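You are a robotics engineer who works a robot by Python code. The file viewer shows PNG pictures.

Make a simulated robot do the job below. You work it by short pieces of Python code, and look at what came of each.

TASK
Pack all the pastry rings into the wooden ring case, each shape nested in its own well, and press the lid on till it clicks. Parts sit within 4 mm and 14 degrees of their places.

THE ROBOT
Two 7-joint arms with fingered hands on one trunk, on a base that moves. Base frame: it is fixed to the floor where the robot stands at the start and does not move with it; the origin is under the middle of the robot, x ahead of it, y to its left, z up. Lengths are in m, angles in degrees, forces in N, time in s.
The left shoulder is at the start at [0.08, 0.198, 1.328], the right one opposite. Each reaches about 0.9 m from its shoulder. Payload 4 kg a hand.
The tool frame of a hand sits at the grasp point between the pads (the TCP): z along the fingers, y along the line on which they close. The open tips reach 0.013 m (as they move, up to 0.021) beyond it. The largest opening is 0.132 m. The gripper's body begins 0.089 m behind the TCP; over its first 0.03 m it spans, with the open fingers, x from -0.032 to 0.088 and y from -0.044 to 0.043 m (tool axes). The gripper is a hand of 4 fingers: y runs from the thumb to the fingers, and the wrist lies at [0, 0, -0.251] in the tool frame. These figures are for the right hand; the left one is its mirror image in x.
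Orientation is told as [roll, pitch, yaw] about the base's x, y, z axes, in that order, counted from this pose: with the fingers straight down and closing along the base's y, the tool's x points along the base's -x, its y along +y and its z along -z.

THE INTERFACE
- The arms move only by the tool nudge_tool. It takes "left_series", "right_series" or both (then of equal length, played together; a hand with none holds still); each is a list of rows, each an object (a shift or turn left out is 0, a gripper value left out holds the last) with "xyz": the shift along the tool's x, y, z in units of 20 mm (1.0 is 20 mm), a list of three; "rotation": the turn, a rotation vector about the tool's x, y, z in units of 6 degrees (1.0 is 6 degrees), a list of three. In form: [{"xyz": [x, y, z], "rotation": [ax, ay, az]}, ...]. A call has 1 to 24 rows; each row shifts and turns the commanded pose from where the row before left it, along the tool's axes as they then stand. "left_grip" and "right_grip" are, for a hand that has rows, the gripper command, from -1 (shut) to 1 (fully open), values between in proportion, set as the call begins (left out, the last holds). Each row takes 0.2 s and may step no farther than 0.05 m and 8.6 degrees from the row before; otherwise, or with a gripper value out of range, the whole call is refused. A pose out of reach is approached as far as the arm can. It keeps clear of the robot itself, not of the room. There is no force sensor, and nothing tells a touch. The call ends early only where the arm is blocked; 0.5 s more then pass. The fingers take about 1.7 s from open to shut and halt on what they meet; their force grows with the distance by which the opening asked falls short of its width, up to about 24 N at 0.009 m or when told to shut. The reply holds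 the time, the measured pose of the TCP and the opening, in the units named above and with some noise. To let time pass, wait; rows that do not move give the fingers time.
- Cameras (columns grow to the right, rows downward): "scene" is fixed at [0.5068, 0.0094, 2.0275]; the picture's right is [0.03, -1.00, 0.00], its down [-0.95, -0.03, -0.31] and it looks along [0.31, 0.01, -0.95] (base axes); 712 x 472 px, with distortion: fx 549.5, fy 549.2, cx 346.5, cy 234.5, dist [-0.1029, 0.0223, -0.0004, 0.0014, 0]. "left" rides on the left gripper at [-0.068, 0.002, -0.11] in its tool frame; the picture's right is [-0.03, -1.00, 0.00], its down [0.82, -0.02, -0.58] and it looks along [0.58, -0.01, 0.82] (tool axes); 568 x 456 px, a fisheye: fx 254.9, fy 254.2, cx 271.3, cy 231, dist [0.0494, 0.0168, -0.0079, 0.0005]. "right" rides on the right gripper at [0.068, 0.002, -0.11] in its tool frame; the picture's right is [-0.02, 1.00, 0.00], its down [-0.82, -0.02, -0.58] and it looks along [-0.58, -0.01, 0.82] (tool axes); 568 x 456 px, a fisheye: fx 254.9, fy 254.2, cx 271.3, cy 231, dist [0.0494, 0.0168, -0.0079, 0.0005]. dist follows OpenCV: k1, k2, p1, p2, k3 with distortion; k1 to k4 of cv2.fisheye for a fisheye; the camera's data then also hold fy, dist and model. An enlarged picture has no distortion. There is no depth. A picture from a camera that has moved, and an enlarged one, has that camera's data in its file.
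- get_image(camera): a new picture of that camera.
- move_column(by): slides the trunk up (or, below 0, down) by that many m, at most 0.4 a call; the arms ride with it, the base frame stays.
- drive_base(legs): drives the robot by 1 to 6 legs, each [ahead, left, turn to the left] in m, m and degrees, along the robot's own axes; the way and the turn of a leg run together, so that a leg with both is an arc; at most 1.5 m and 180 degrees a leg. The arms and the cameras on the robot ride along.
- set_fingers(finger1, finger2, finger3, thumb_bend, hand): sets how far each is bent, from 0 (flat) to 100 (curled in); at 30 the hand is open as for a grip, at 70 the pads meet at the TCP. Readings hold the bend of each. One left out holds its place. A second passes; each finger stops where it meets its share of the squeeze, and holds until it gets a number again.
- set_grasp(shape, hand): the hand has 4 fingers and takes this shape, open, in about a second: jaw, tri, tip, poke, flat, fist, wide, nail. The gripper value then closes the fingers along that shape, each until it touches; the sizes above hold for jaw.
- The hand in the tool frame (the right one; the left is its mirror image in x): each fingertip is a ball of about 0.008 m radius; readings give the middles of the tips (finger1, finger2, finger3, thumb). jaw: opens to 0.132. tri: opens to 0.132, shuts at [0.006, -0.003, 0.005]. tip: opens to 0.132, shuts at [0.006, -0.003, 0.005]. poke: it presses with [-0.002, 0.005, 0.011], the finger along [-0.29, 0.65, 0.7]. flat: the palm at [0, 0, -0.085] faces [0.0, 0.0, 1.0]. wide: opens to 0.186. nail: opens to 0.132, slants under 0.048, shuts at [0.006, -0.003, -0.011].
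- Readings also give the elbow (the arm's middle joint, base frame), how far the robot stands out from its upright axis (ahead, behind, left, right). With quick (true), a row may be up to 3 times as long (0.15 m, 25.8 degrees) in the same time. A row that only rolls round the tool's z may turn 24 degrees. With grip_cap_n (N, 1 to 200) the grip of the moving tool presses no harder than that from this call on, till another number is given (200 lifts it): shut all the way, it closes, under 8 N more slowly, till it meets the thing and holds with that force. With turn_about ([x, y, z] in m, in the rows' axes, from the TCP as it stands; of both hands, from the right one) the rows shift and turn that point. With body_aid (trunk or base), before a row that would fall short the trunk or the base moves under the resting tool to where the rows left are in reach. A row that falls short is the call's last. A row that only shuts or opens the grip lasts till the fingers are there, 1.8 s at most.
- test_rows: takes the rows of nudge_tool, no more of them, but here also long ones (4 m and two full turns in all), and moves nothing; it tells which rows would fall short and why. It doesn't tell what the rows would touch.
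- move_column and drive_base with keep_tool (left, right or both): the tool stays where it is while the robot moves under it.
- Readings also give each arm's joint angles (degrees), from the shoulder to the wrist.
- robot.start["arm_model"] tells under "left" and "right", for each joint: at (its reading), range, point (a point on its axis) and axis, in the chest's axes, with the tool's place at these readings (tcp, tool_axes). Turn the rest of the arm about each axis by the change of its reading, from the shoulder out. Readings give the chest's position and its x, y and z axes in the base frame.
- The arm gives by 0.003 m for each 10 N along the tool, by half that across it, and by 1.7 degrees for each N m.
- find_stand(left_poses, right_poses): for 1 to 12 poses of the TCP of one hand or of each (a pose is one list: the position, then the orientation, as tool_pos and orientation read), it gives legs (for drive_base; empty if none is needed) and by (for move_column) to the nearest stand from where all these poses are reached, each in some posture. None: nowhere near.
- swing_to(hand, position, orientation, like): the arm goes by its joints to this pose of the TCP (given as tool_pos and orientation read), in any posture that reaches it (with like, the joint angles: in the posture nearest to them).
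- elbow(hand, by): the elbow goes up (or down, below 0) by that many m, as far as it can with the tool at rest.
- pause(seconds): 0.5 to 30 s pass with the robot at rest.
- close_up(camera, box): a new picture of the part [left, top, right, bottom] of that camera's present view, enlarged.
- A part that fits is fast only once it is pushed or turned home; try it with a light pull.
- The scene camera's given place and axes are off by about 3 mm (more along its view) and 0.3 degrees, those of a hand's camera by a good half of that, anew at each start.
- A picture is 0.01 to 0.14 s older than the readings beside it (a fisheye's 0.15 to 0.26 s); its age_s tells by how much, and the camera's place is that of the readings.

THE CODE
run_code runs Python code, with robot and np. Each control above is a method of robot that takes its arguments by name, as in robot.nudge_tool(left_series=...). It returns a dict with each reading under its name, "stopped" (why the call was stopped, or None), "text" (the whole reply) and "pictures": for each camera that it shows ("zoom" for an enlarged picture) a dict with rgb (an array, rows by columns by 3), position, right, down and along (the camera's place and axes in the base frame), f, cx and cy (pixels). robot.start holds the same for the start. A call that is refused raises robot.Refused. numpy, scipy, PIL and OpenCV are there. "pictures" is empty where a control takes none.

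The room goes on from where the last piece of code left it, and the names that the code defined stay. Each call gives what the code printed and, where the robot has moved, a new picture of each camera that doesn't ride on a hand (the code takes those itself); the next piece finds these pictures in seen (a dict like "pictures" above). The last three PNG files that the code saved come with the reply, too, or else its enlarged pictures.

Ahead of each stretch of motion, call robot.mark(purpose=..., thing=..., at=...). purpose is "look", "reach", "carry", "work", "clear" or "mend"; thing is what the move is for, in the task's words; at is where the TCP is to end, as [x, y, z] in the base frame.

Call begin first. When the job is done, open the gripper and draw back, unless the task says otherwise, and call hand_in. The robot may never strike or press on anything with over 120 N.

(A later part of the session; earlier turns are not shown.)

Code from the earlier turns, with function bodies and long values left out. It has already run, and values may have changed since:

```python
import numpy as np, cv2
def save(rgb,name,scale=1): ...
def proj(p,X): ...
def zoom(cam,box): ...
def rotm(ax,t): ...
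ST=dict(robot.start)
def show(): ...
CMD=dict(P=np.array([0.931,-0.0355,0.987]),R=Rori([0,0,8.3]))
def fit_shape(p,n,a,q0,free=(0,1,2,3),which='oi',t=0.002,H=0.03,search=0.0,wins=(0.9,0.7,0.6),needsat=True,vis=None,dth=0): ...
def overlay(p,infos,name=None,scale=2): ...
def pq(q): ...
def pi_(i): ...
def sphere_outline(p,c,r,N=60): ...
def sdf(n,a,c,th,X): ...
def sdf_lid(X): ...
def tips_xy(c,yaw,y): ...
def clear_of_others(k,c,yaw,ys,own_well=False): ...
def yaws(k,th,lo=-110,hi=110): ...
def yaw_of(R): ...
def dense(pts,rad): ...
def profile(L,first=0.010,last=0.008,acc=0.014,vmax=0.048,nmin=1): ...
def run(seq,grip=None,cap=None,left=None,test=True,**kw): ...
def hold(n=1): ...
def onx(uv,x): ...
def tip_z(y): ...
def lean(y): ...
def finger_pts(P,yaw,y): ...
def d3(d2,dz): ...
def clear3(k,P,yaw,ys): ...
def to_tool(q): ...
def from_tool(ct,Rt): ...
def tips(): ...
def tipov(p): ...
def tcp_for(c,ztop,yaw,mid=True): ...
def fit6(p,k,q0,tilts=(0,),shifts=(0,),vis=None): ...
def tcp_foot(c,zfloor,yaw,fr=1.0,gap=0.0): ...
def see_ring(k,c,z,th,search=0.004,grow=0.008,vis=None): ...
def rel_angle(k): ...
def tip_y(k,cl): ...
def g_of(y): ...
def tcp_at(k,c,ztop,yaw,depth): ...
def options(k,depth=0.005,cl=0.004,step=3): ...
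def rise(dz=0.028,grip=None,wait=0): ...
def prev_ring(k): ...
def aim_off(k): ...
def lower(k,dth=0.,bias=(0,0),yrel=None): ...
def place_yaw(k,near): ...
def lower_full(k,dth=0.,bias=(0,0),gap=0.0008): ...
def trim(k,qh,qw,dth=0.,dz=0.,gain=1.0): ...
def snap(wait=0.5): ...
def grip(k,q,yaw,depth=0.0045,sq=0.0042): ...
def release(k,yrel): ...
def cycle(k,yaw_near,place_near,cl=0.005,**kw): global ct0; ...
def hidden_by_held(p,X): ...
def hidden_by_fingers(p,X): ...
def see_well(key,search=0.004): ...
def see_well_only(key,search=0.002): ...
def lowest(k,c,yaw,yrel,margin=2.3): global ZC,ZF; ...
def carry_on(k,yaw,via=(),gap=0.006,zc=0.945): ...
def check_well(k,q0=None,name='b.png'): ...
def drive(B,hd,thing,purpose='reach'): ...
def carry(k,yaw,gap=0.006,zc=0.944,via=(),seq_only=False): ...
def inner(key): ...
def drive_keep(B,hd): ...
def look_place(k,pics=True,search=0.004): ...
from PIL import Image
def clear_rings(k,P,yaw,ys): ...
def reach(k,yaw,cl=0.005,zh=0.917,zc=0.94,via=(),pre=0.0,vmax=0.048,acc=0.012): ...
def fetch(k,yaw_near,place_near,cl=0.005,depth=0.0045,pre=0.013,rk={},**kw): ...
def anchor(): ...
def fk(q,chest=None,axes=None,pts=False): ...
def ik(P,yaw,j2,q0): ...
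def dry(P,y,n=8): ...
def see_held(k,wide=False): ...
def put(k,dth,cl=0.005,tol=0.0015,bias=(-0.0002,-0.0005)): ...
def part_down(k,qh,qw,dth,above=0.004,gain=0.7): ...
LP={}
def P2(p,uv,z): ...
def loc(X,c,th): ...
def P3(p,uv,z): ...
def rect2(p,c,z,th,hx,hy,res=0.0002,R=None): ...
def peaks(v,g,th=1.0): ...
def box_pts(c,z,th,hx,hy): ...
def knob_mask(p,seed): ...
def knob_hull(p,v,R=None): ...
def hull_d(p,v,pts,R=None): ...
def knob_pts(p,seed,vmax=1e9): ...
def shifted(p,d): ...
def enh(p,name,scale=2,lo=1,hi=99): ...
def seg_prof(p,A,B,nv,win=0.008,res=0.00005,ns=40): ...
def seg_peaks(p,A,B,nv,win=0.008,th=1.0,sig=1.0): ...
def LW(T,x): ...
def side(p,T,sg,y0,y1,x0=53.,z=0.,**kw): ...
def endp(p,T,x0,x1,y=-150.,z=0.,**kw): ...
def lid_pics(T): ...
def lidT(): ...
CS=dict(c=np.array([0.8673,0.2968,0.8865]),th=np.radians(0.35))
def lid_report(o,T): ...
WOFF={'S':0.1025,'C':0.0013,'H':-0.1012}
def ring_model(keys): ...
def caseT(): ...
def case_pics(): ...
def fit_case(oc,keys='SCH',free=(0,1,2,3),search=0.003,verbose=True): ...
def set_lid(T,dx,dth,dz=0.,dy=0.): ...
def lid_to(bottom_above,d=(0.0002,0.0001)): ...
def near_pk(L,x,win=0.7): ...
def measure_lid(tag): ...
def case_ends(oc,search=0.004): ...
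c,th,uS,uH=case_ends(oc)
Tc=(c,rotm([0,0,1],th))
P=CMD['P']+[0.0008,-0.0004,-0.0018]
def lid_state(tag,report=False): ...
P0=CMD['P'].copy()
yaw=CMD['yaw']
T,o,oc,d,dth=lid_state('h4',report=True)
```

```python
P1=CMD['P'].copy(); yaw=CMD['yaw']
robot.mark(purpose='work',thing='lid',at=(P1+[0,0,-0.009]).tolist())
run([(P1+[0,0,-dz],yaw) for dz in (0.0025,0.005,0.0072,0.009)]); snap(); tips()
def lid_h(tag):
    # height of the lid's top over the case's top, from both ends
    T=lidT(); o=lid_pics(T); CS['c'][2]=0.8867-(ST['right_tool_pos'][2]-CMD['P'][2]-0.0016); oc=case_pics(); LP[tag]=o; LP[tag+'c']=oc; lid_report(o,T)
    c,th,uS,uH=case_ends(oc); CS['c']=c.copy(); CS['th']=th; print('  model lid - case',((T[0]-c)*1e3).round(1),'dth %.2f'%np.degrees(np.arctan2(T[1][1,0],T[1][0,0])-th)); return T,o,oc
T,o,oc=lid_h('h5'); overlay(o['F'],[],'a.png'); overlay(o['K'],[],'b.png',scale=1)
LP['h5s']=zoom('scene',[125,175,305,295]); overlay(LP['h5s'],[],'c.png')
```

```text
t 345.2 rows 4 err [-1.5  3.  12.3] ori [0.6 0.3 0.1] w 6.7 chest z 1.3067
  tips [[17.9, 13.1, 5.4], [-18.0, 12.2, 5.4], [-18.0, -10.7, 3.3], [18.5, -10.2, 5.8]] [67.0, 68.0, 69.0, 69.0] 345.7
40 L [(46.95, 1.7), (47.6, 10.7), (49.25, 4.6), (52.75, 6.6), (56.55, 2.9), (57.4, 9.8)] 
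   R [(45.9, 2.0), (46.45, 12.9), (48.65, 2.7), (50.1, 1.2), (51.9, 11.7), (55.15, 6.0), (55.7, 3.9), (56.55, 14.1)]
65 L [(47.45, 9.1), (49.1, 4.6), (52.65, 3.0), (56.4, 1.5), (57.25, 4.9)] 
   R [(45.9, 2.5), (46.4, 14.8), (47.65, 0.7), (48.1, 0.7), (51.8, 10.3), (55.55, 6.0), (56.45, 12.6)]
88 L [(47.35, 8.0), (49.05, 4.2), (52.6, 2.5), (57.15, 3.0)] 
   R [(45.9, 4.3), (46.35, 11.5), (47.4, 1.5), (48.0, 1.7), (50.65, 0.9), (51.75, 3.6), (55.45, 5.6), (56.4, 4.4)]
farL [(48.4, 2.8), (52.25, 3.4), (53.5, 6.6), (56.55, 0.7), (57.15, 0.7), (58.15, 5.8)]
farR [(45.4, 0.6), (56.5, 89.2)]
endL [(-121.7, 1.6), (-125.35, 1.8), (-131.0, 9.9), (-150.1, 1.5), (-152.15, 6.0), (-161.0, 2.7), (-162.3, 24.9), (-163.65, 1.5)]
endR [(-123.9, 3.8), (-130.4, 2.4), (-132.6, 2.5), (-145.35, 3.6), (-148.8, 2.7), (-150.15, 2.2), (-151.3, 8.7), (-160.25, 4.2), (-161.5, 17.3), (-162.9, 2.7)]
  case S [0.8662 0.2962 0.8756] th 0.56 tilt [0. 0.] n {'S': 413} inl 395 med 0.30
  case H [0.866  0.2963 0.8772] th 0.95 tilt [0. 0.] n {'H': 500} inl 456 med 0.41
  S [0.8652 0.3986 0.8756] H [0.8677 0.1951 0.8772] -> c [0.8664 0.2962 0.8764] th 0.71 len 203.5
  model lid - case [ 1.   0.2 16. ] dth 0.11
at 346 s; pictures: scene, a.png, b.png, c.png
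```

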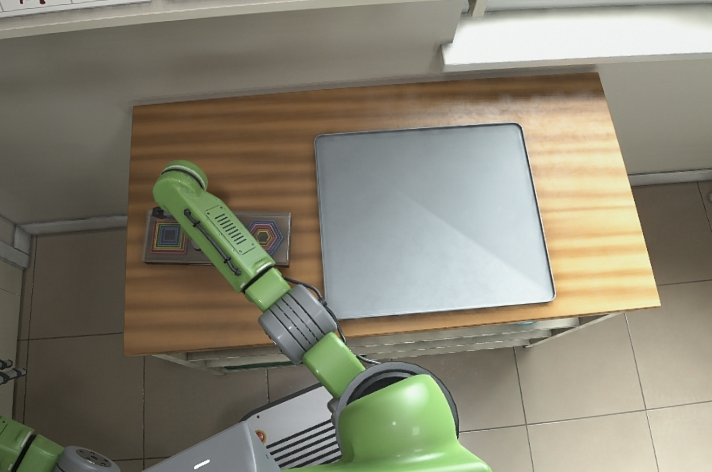

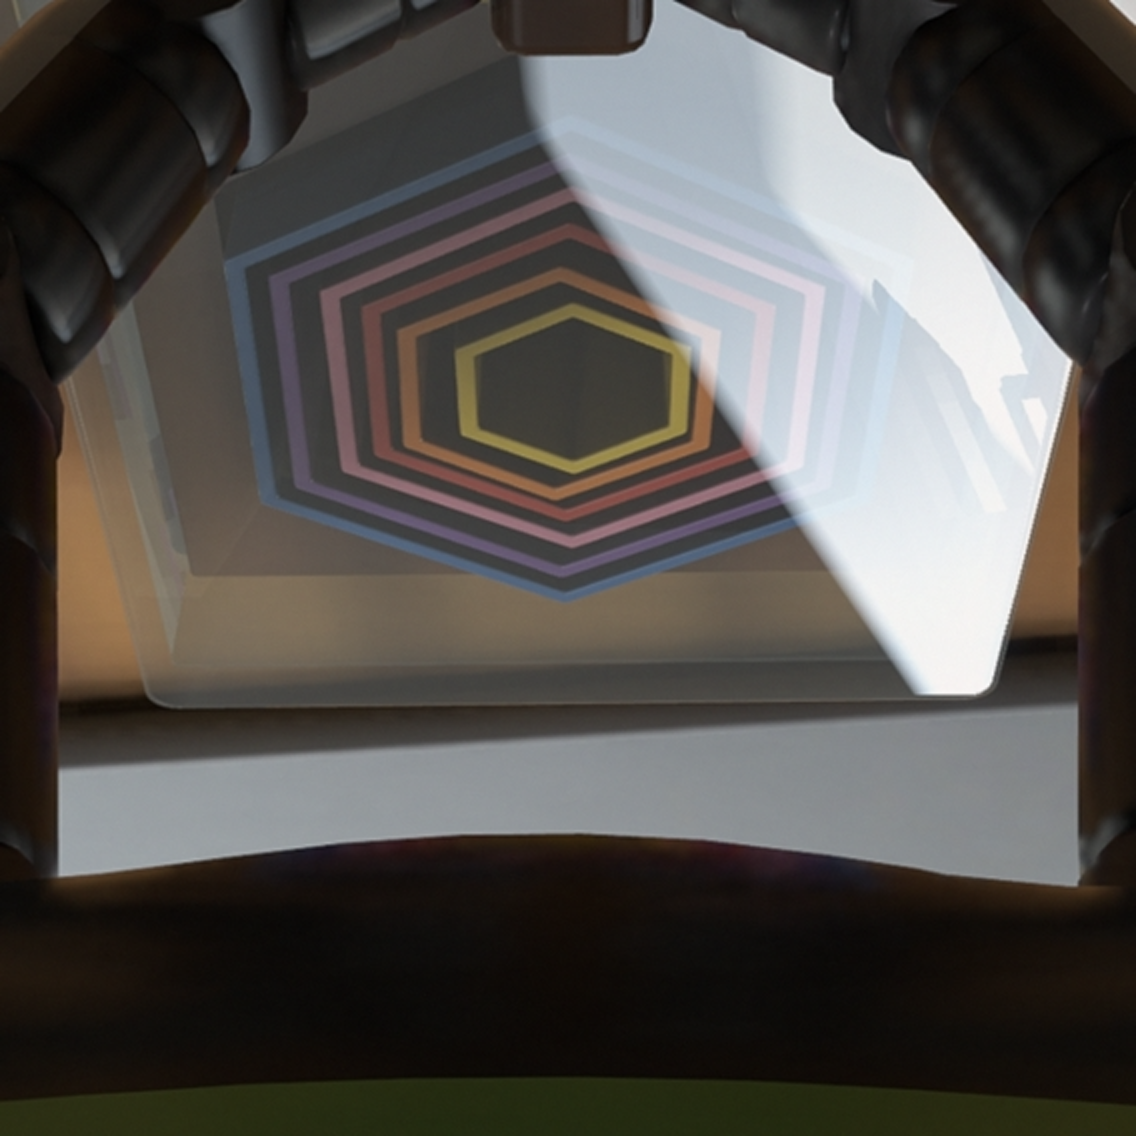

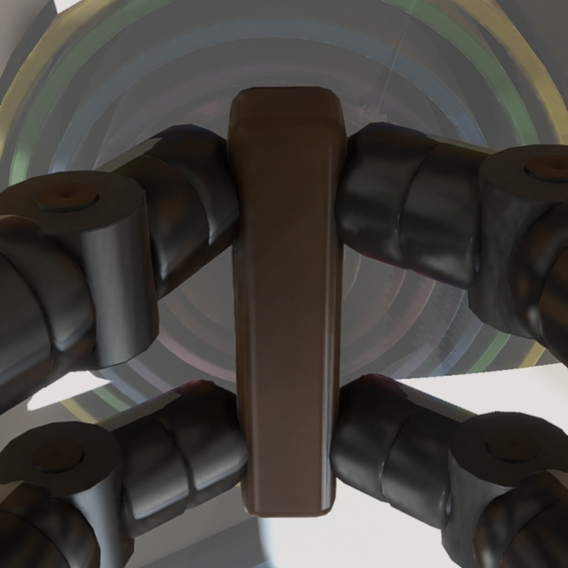

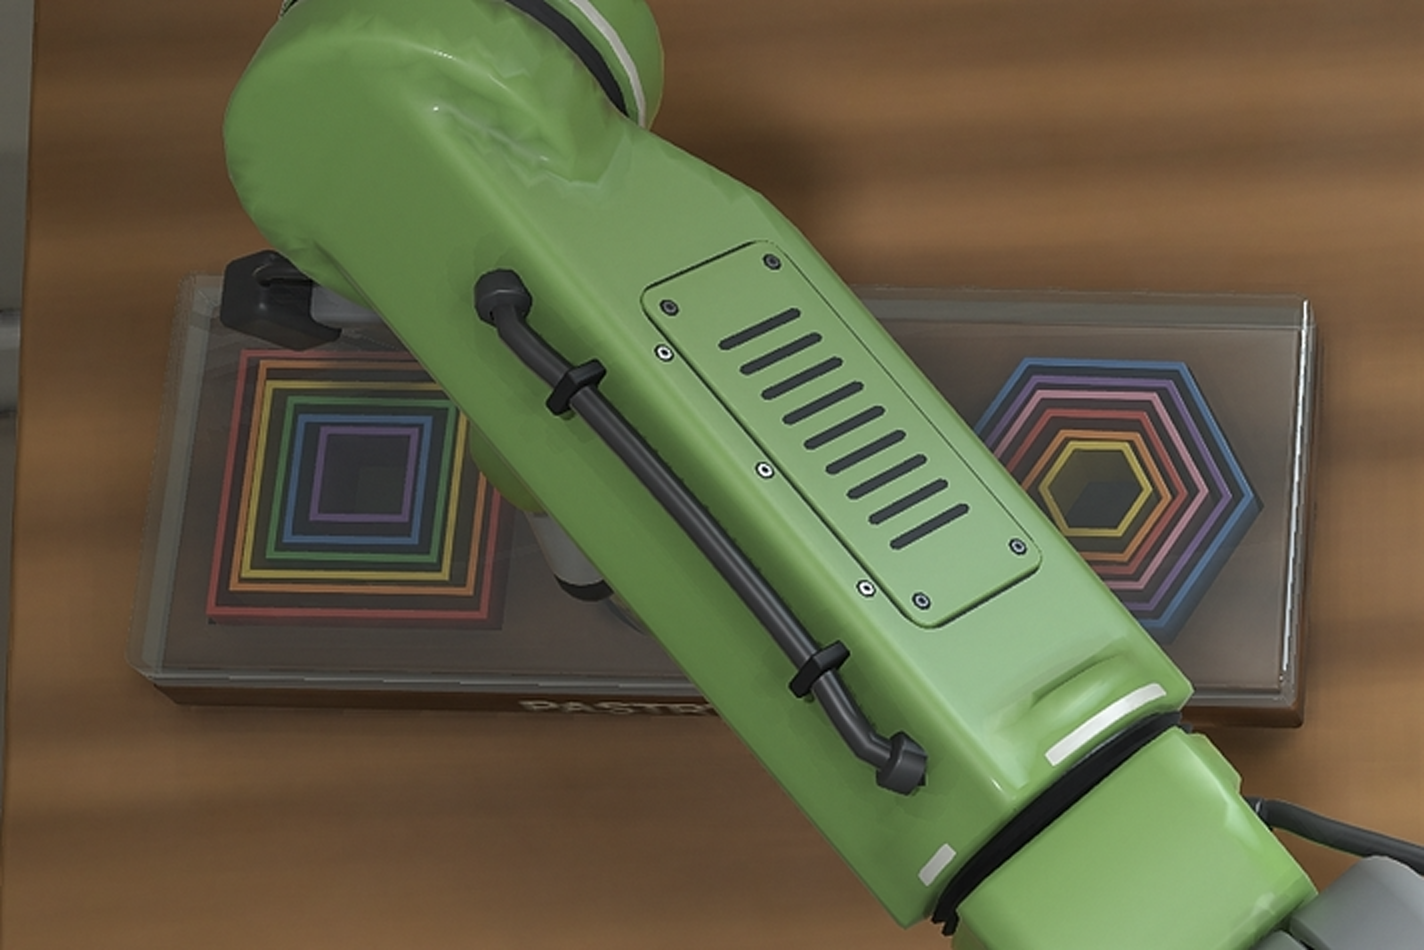

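```python
pl=robot.get_image(camera='left')['pictures']['left']; Image.fromarray(pl['rgb']).save('a.png')
Tc=(np.array([0.8663,0.2995,0.8875]),rotm([0,0,1],np.radians(0.5)))
uv=proj(pl,[LW(Tc,x) for x in ((-57,159,-6),(57,159,-6),(-57,-159,-6),(-57,0,-6))]); print(uv.round(0),pl['position'])
u=uv[0]; 
LP['s1']=zoom('scene',[135,222,225,282]); overlay(LP['s1'],[],'b.png')
try:
    x0=int(np.clip(u[0]-40,0,568-80)); y0=int(np.clip(u[1]-40,0,456-80)); LP['l1']=zoom('left',[x0,y0,x0+80,y0+80]); overlay(LP['l1'],[],'c.png')
except Exception as e: print(e)
```

```text
[[534. 244.]
 [580. 220.]
 [491. 344.]
 [510. 306.]] [0.5191 0.7508 1.0784]
at 346 s; pictures: a.png, b.png, c.png
```

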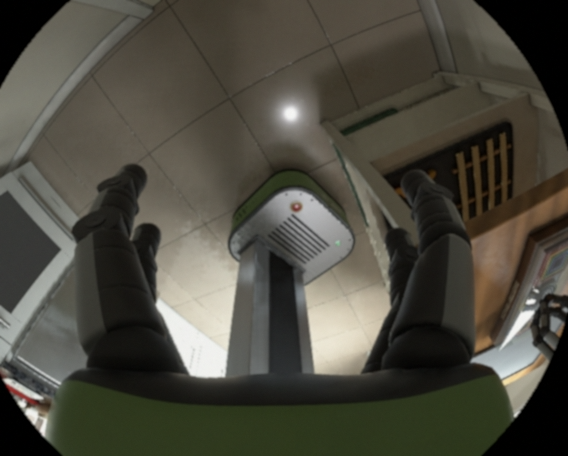

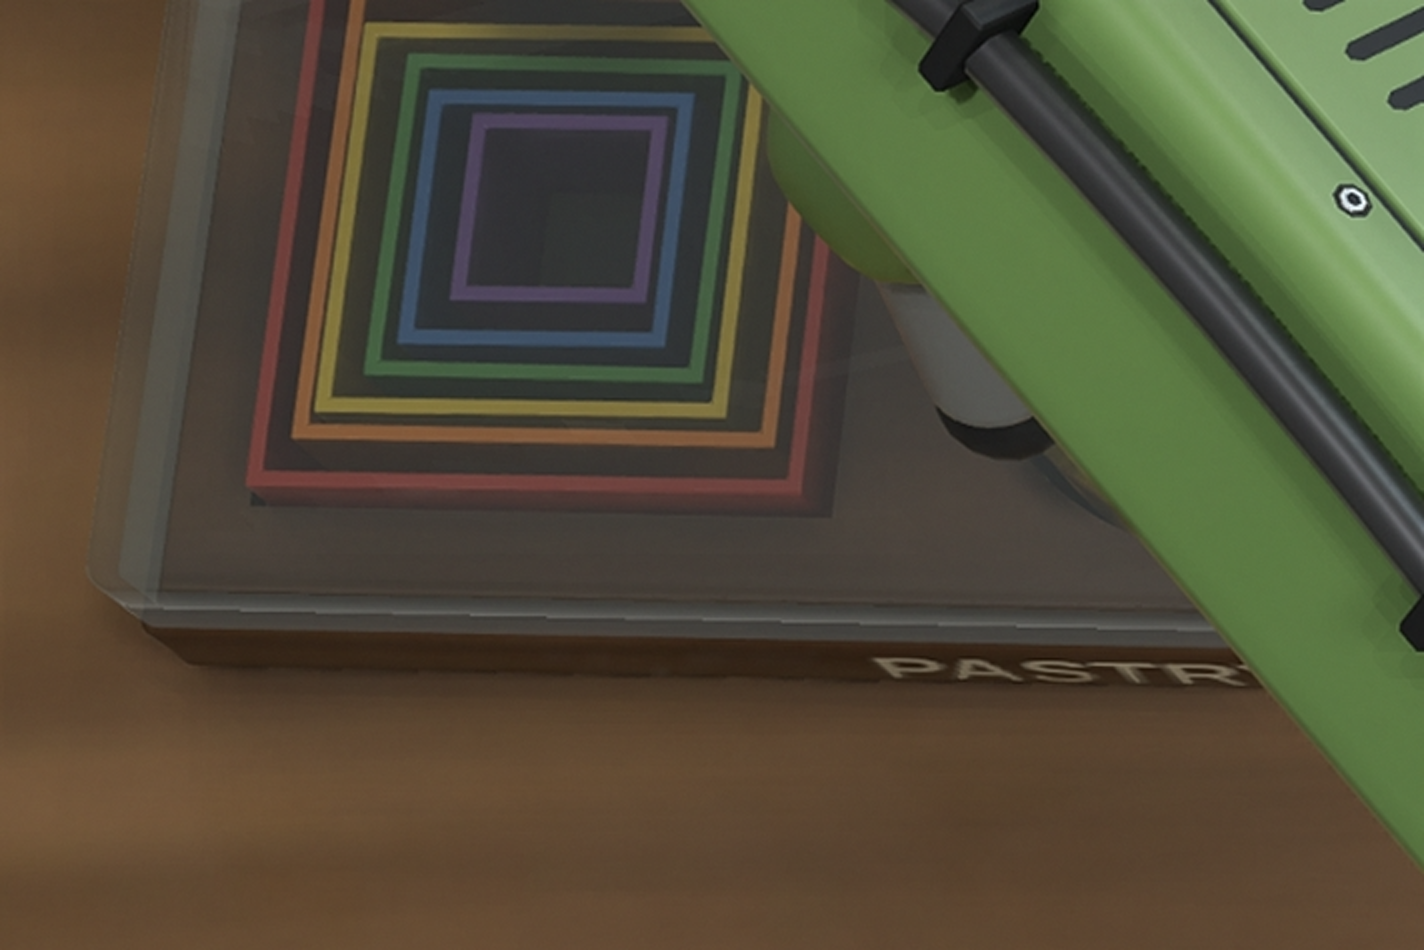

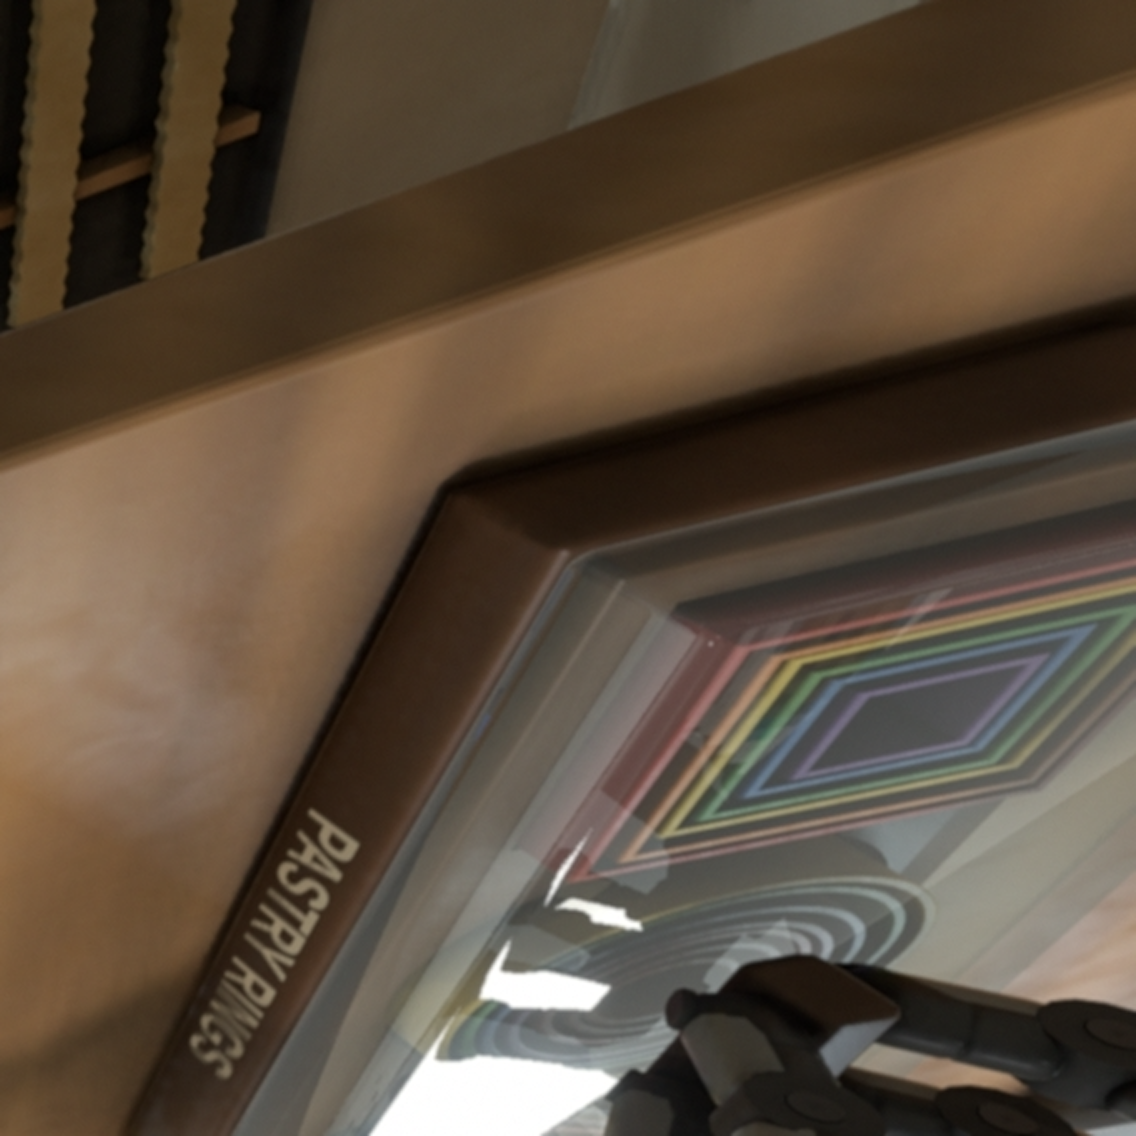

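```python
def rot180(p,name,gain=1.6):
    a=np.clip(np.asarray(p['rgb']).astype(float)*gain,0,255).astype(np.uint8); save(cv2.resize(a[::-1,::-1].copy(),None,fx=2,fy=2,interpolation=cv2.INTER_CUBIC),name)
LP['l2']=zoom('left',[516,226,552,262]); rot180(LP['l2'],'a.png')
LP['l3']=zoom('left',[478,316,518,356]); rot180(LP['l3'],'b.png')
LP['s2']=zoom('scene',[255,235,303,267]); overlay(LP['s2'],[],'c.png')
```

```text
at 346 s; pictures: a.png, b.png, c.png
```

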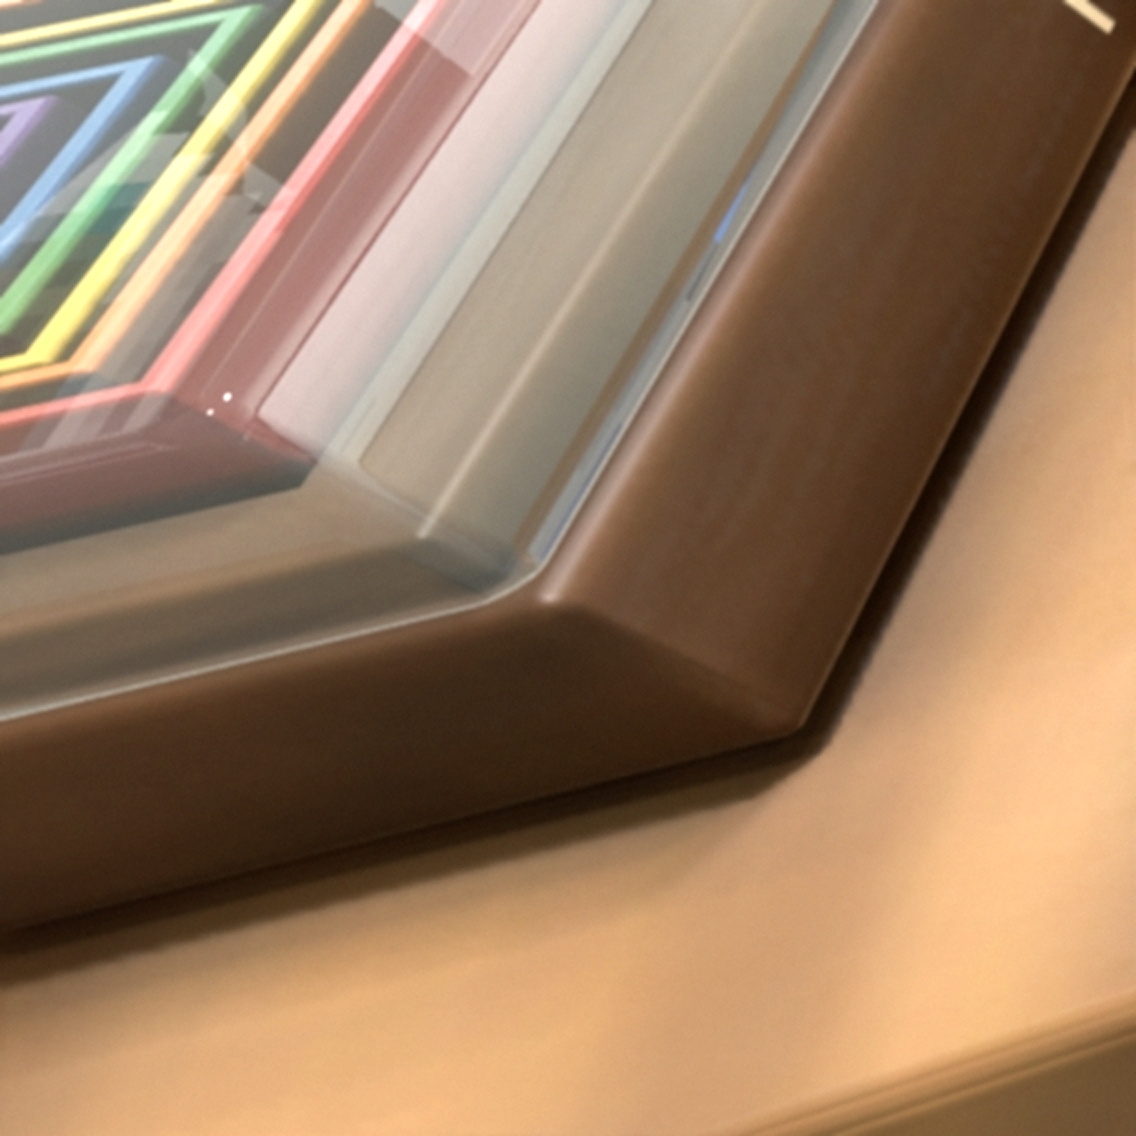

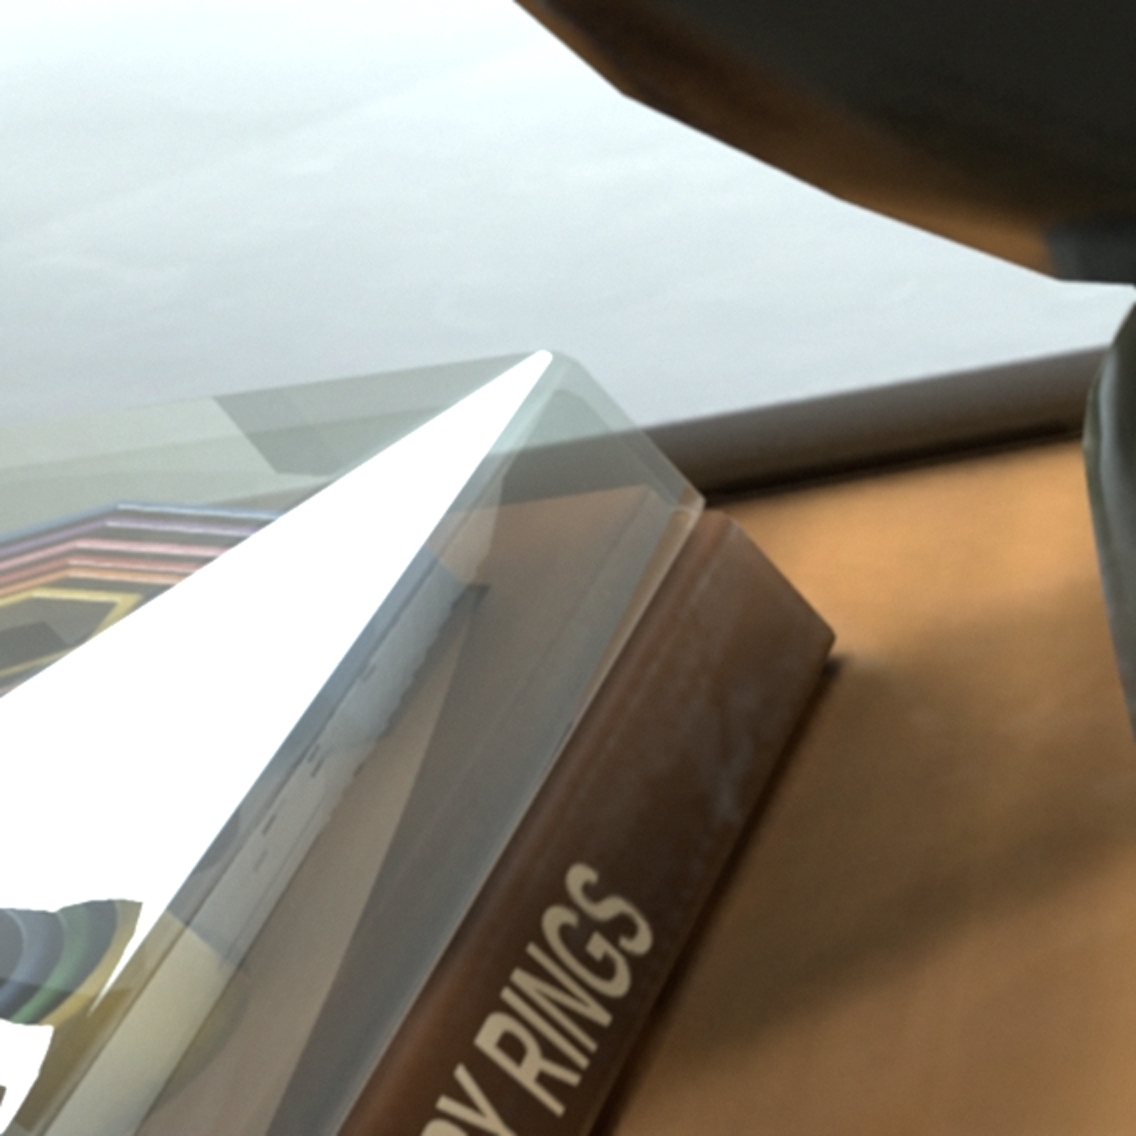

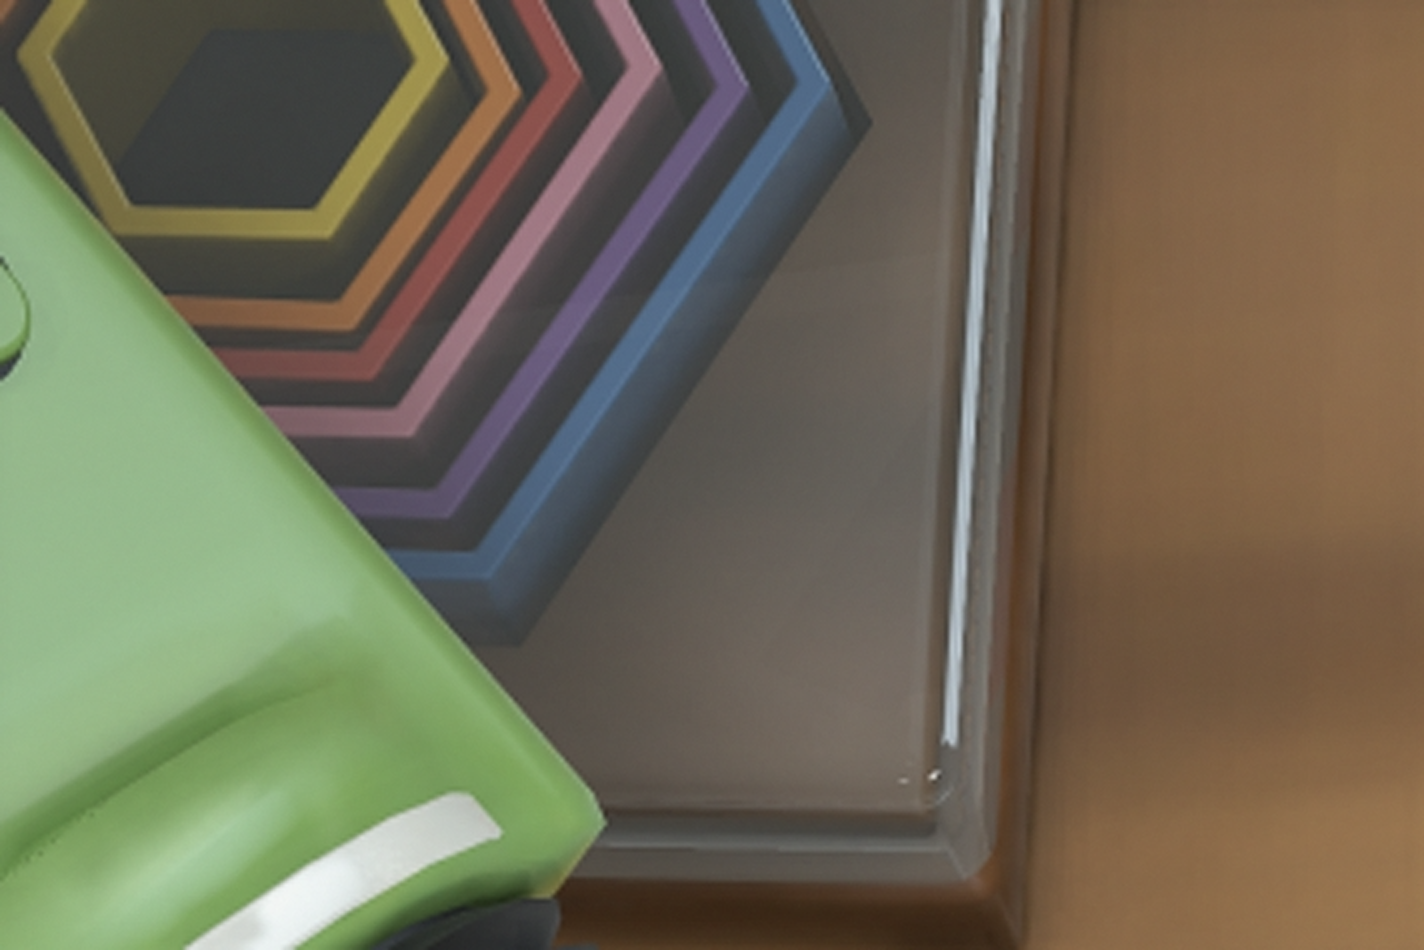

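```python
Pp=CMD['P'].copy(); yaw=CMD['yaw']; ZPRESS=ST['right_tool_pos'][2]; print(Pp,ZPRESS)
robot.mark(purpose='work',thing='lid',at=(Pp+[0,0,0.0148]).tolist())
run([(Pp+[0,0,dz],yaw) for dz in (0.005,0.010,0.013,0.0148)]); snap(); tips(); print('tcp z',ST['right_tool_pos'][2],'rose',round((ST['right_tool_pos'][2]-ZPRESS)*1e3,1))
T,o,oc=lid_h('h6')
LP['l2b']=zoom('left',[516,226,552,262]); rot180(LP['l2b'],'a.png')
LP['l3b']=zoom('left',[478,316,518,356]); rot180(LP['l3b'],'b.png'); overlay(o['F'],[],'c.png')
```

```text
[0.86603298 0.29737058 0.90824637] 0.9204
  t 347.0 rows 4 err [-2.7  1.9  1.2] ori [ 0.  -0.1  0.1] w 6.5 chest z 1.306
  tips [[17.9, 13.1, 5.4], [-18.0, 12.2, 5.4], [-18.0, -10.7, 3.3], [18.8, -11.7, 6.2]] [67.0, 68.0, 68.0, 69.0] 347.5
tcp z 0.9258 rose 5.4
40 L [(45.2, 1.0), (45.9, 1.9), (46.45, 11.0), (47.3, 5.0), (51.75, 6.4), (55.6, 3.2), (56.3, 8.9)] 
   R [(45.25, 1.8), (46.7, 9.4), (48.6, 1.3), (49.35, 1.3), (50.7, 0.6), (51.95, 12.0), (52.55, 1.6), (53.75, 1.2), (55.6, 6.7), (56.55, 12.5)]
65 L [(45.8, 2.5), (46.3, 11.1), (47.3, 5.0), (51.55, 2.9), (55.3, 1.5), (56.1, 4.6)] 
   R [(45.2, 3.9), (46.55, 13.7), (49.35, 1.5), (51.8, 10.1), (55.45, 6.4), (56.35, 12.4)]
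88 L [(45.75, 3.8), (46.2, 12.0), (47.35, 4.3), (51.45, 2.5), (55.95, 3.0)] 
   R [(45.2, 4.2), (46.5, 15.3), (50.9, 2.5), (51.65, 5.1), (53.8, 1.8), (54.75, 0.9), (55.3, 6.3), (56.25, 4.3)]
farL [(48.85, 1.2), (51.35, 2.9), (52.9, 7.5), (55.95, 0.7), (57.65, 6.7)]
farR [(53.25, 0.7), (57.25, 82.9)]
endL [(-121.7, 14.0), (-126.85, 2.5), (-142.85, 2.8), (-150.15, 3.2), (-151.4, 6.7), (-155.45, 1.6), (-160.75, 4.0), (-162.7, 21.4)]
endR [(-121.65, 3.5), (-123.75, 2.4), (-128.15, 3.8), (-136.65, 4.3), (-139.7, 5.1), (-151.2, 3.6), (-152.4, 4.6), (-156.65, 11.5), (-162.3, 5.6)]
  case S [0.8667 0.2975 0.8865] th 0.66 tilt [0. 0.] n {'S': 407} inl 380 med 0.31
  case H [0.867  0.2972 0.8861] th 0.75 tilt [0. 0.] n {'H': 502} inl 497 med 0.27
  S [0.8655 0.4    0.8865] H [0.8683 0.196  0.8861] -> c [0.8669 0.2974 0.8863] th 0.78 len 204.0
  model lid - case [ 0.5 -0.9 21. ] dth 0.04
at 347 s; pictures: scene, a.png, b.png, c.png
```

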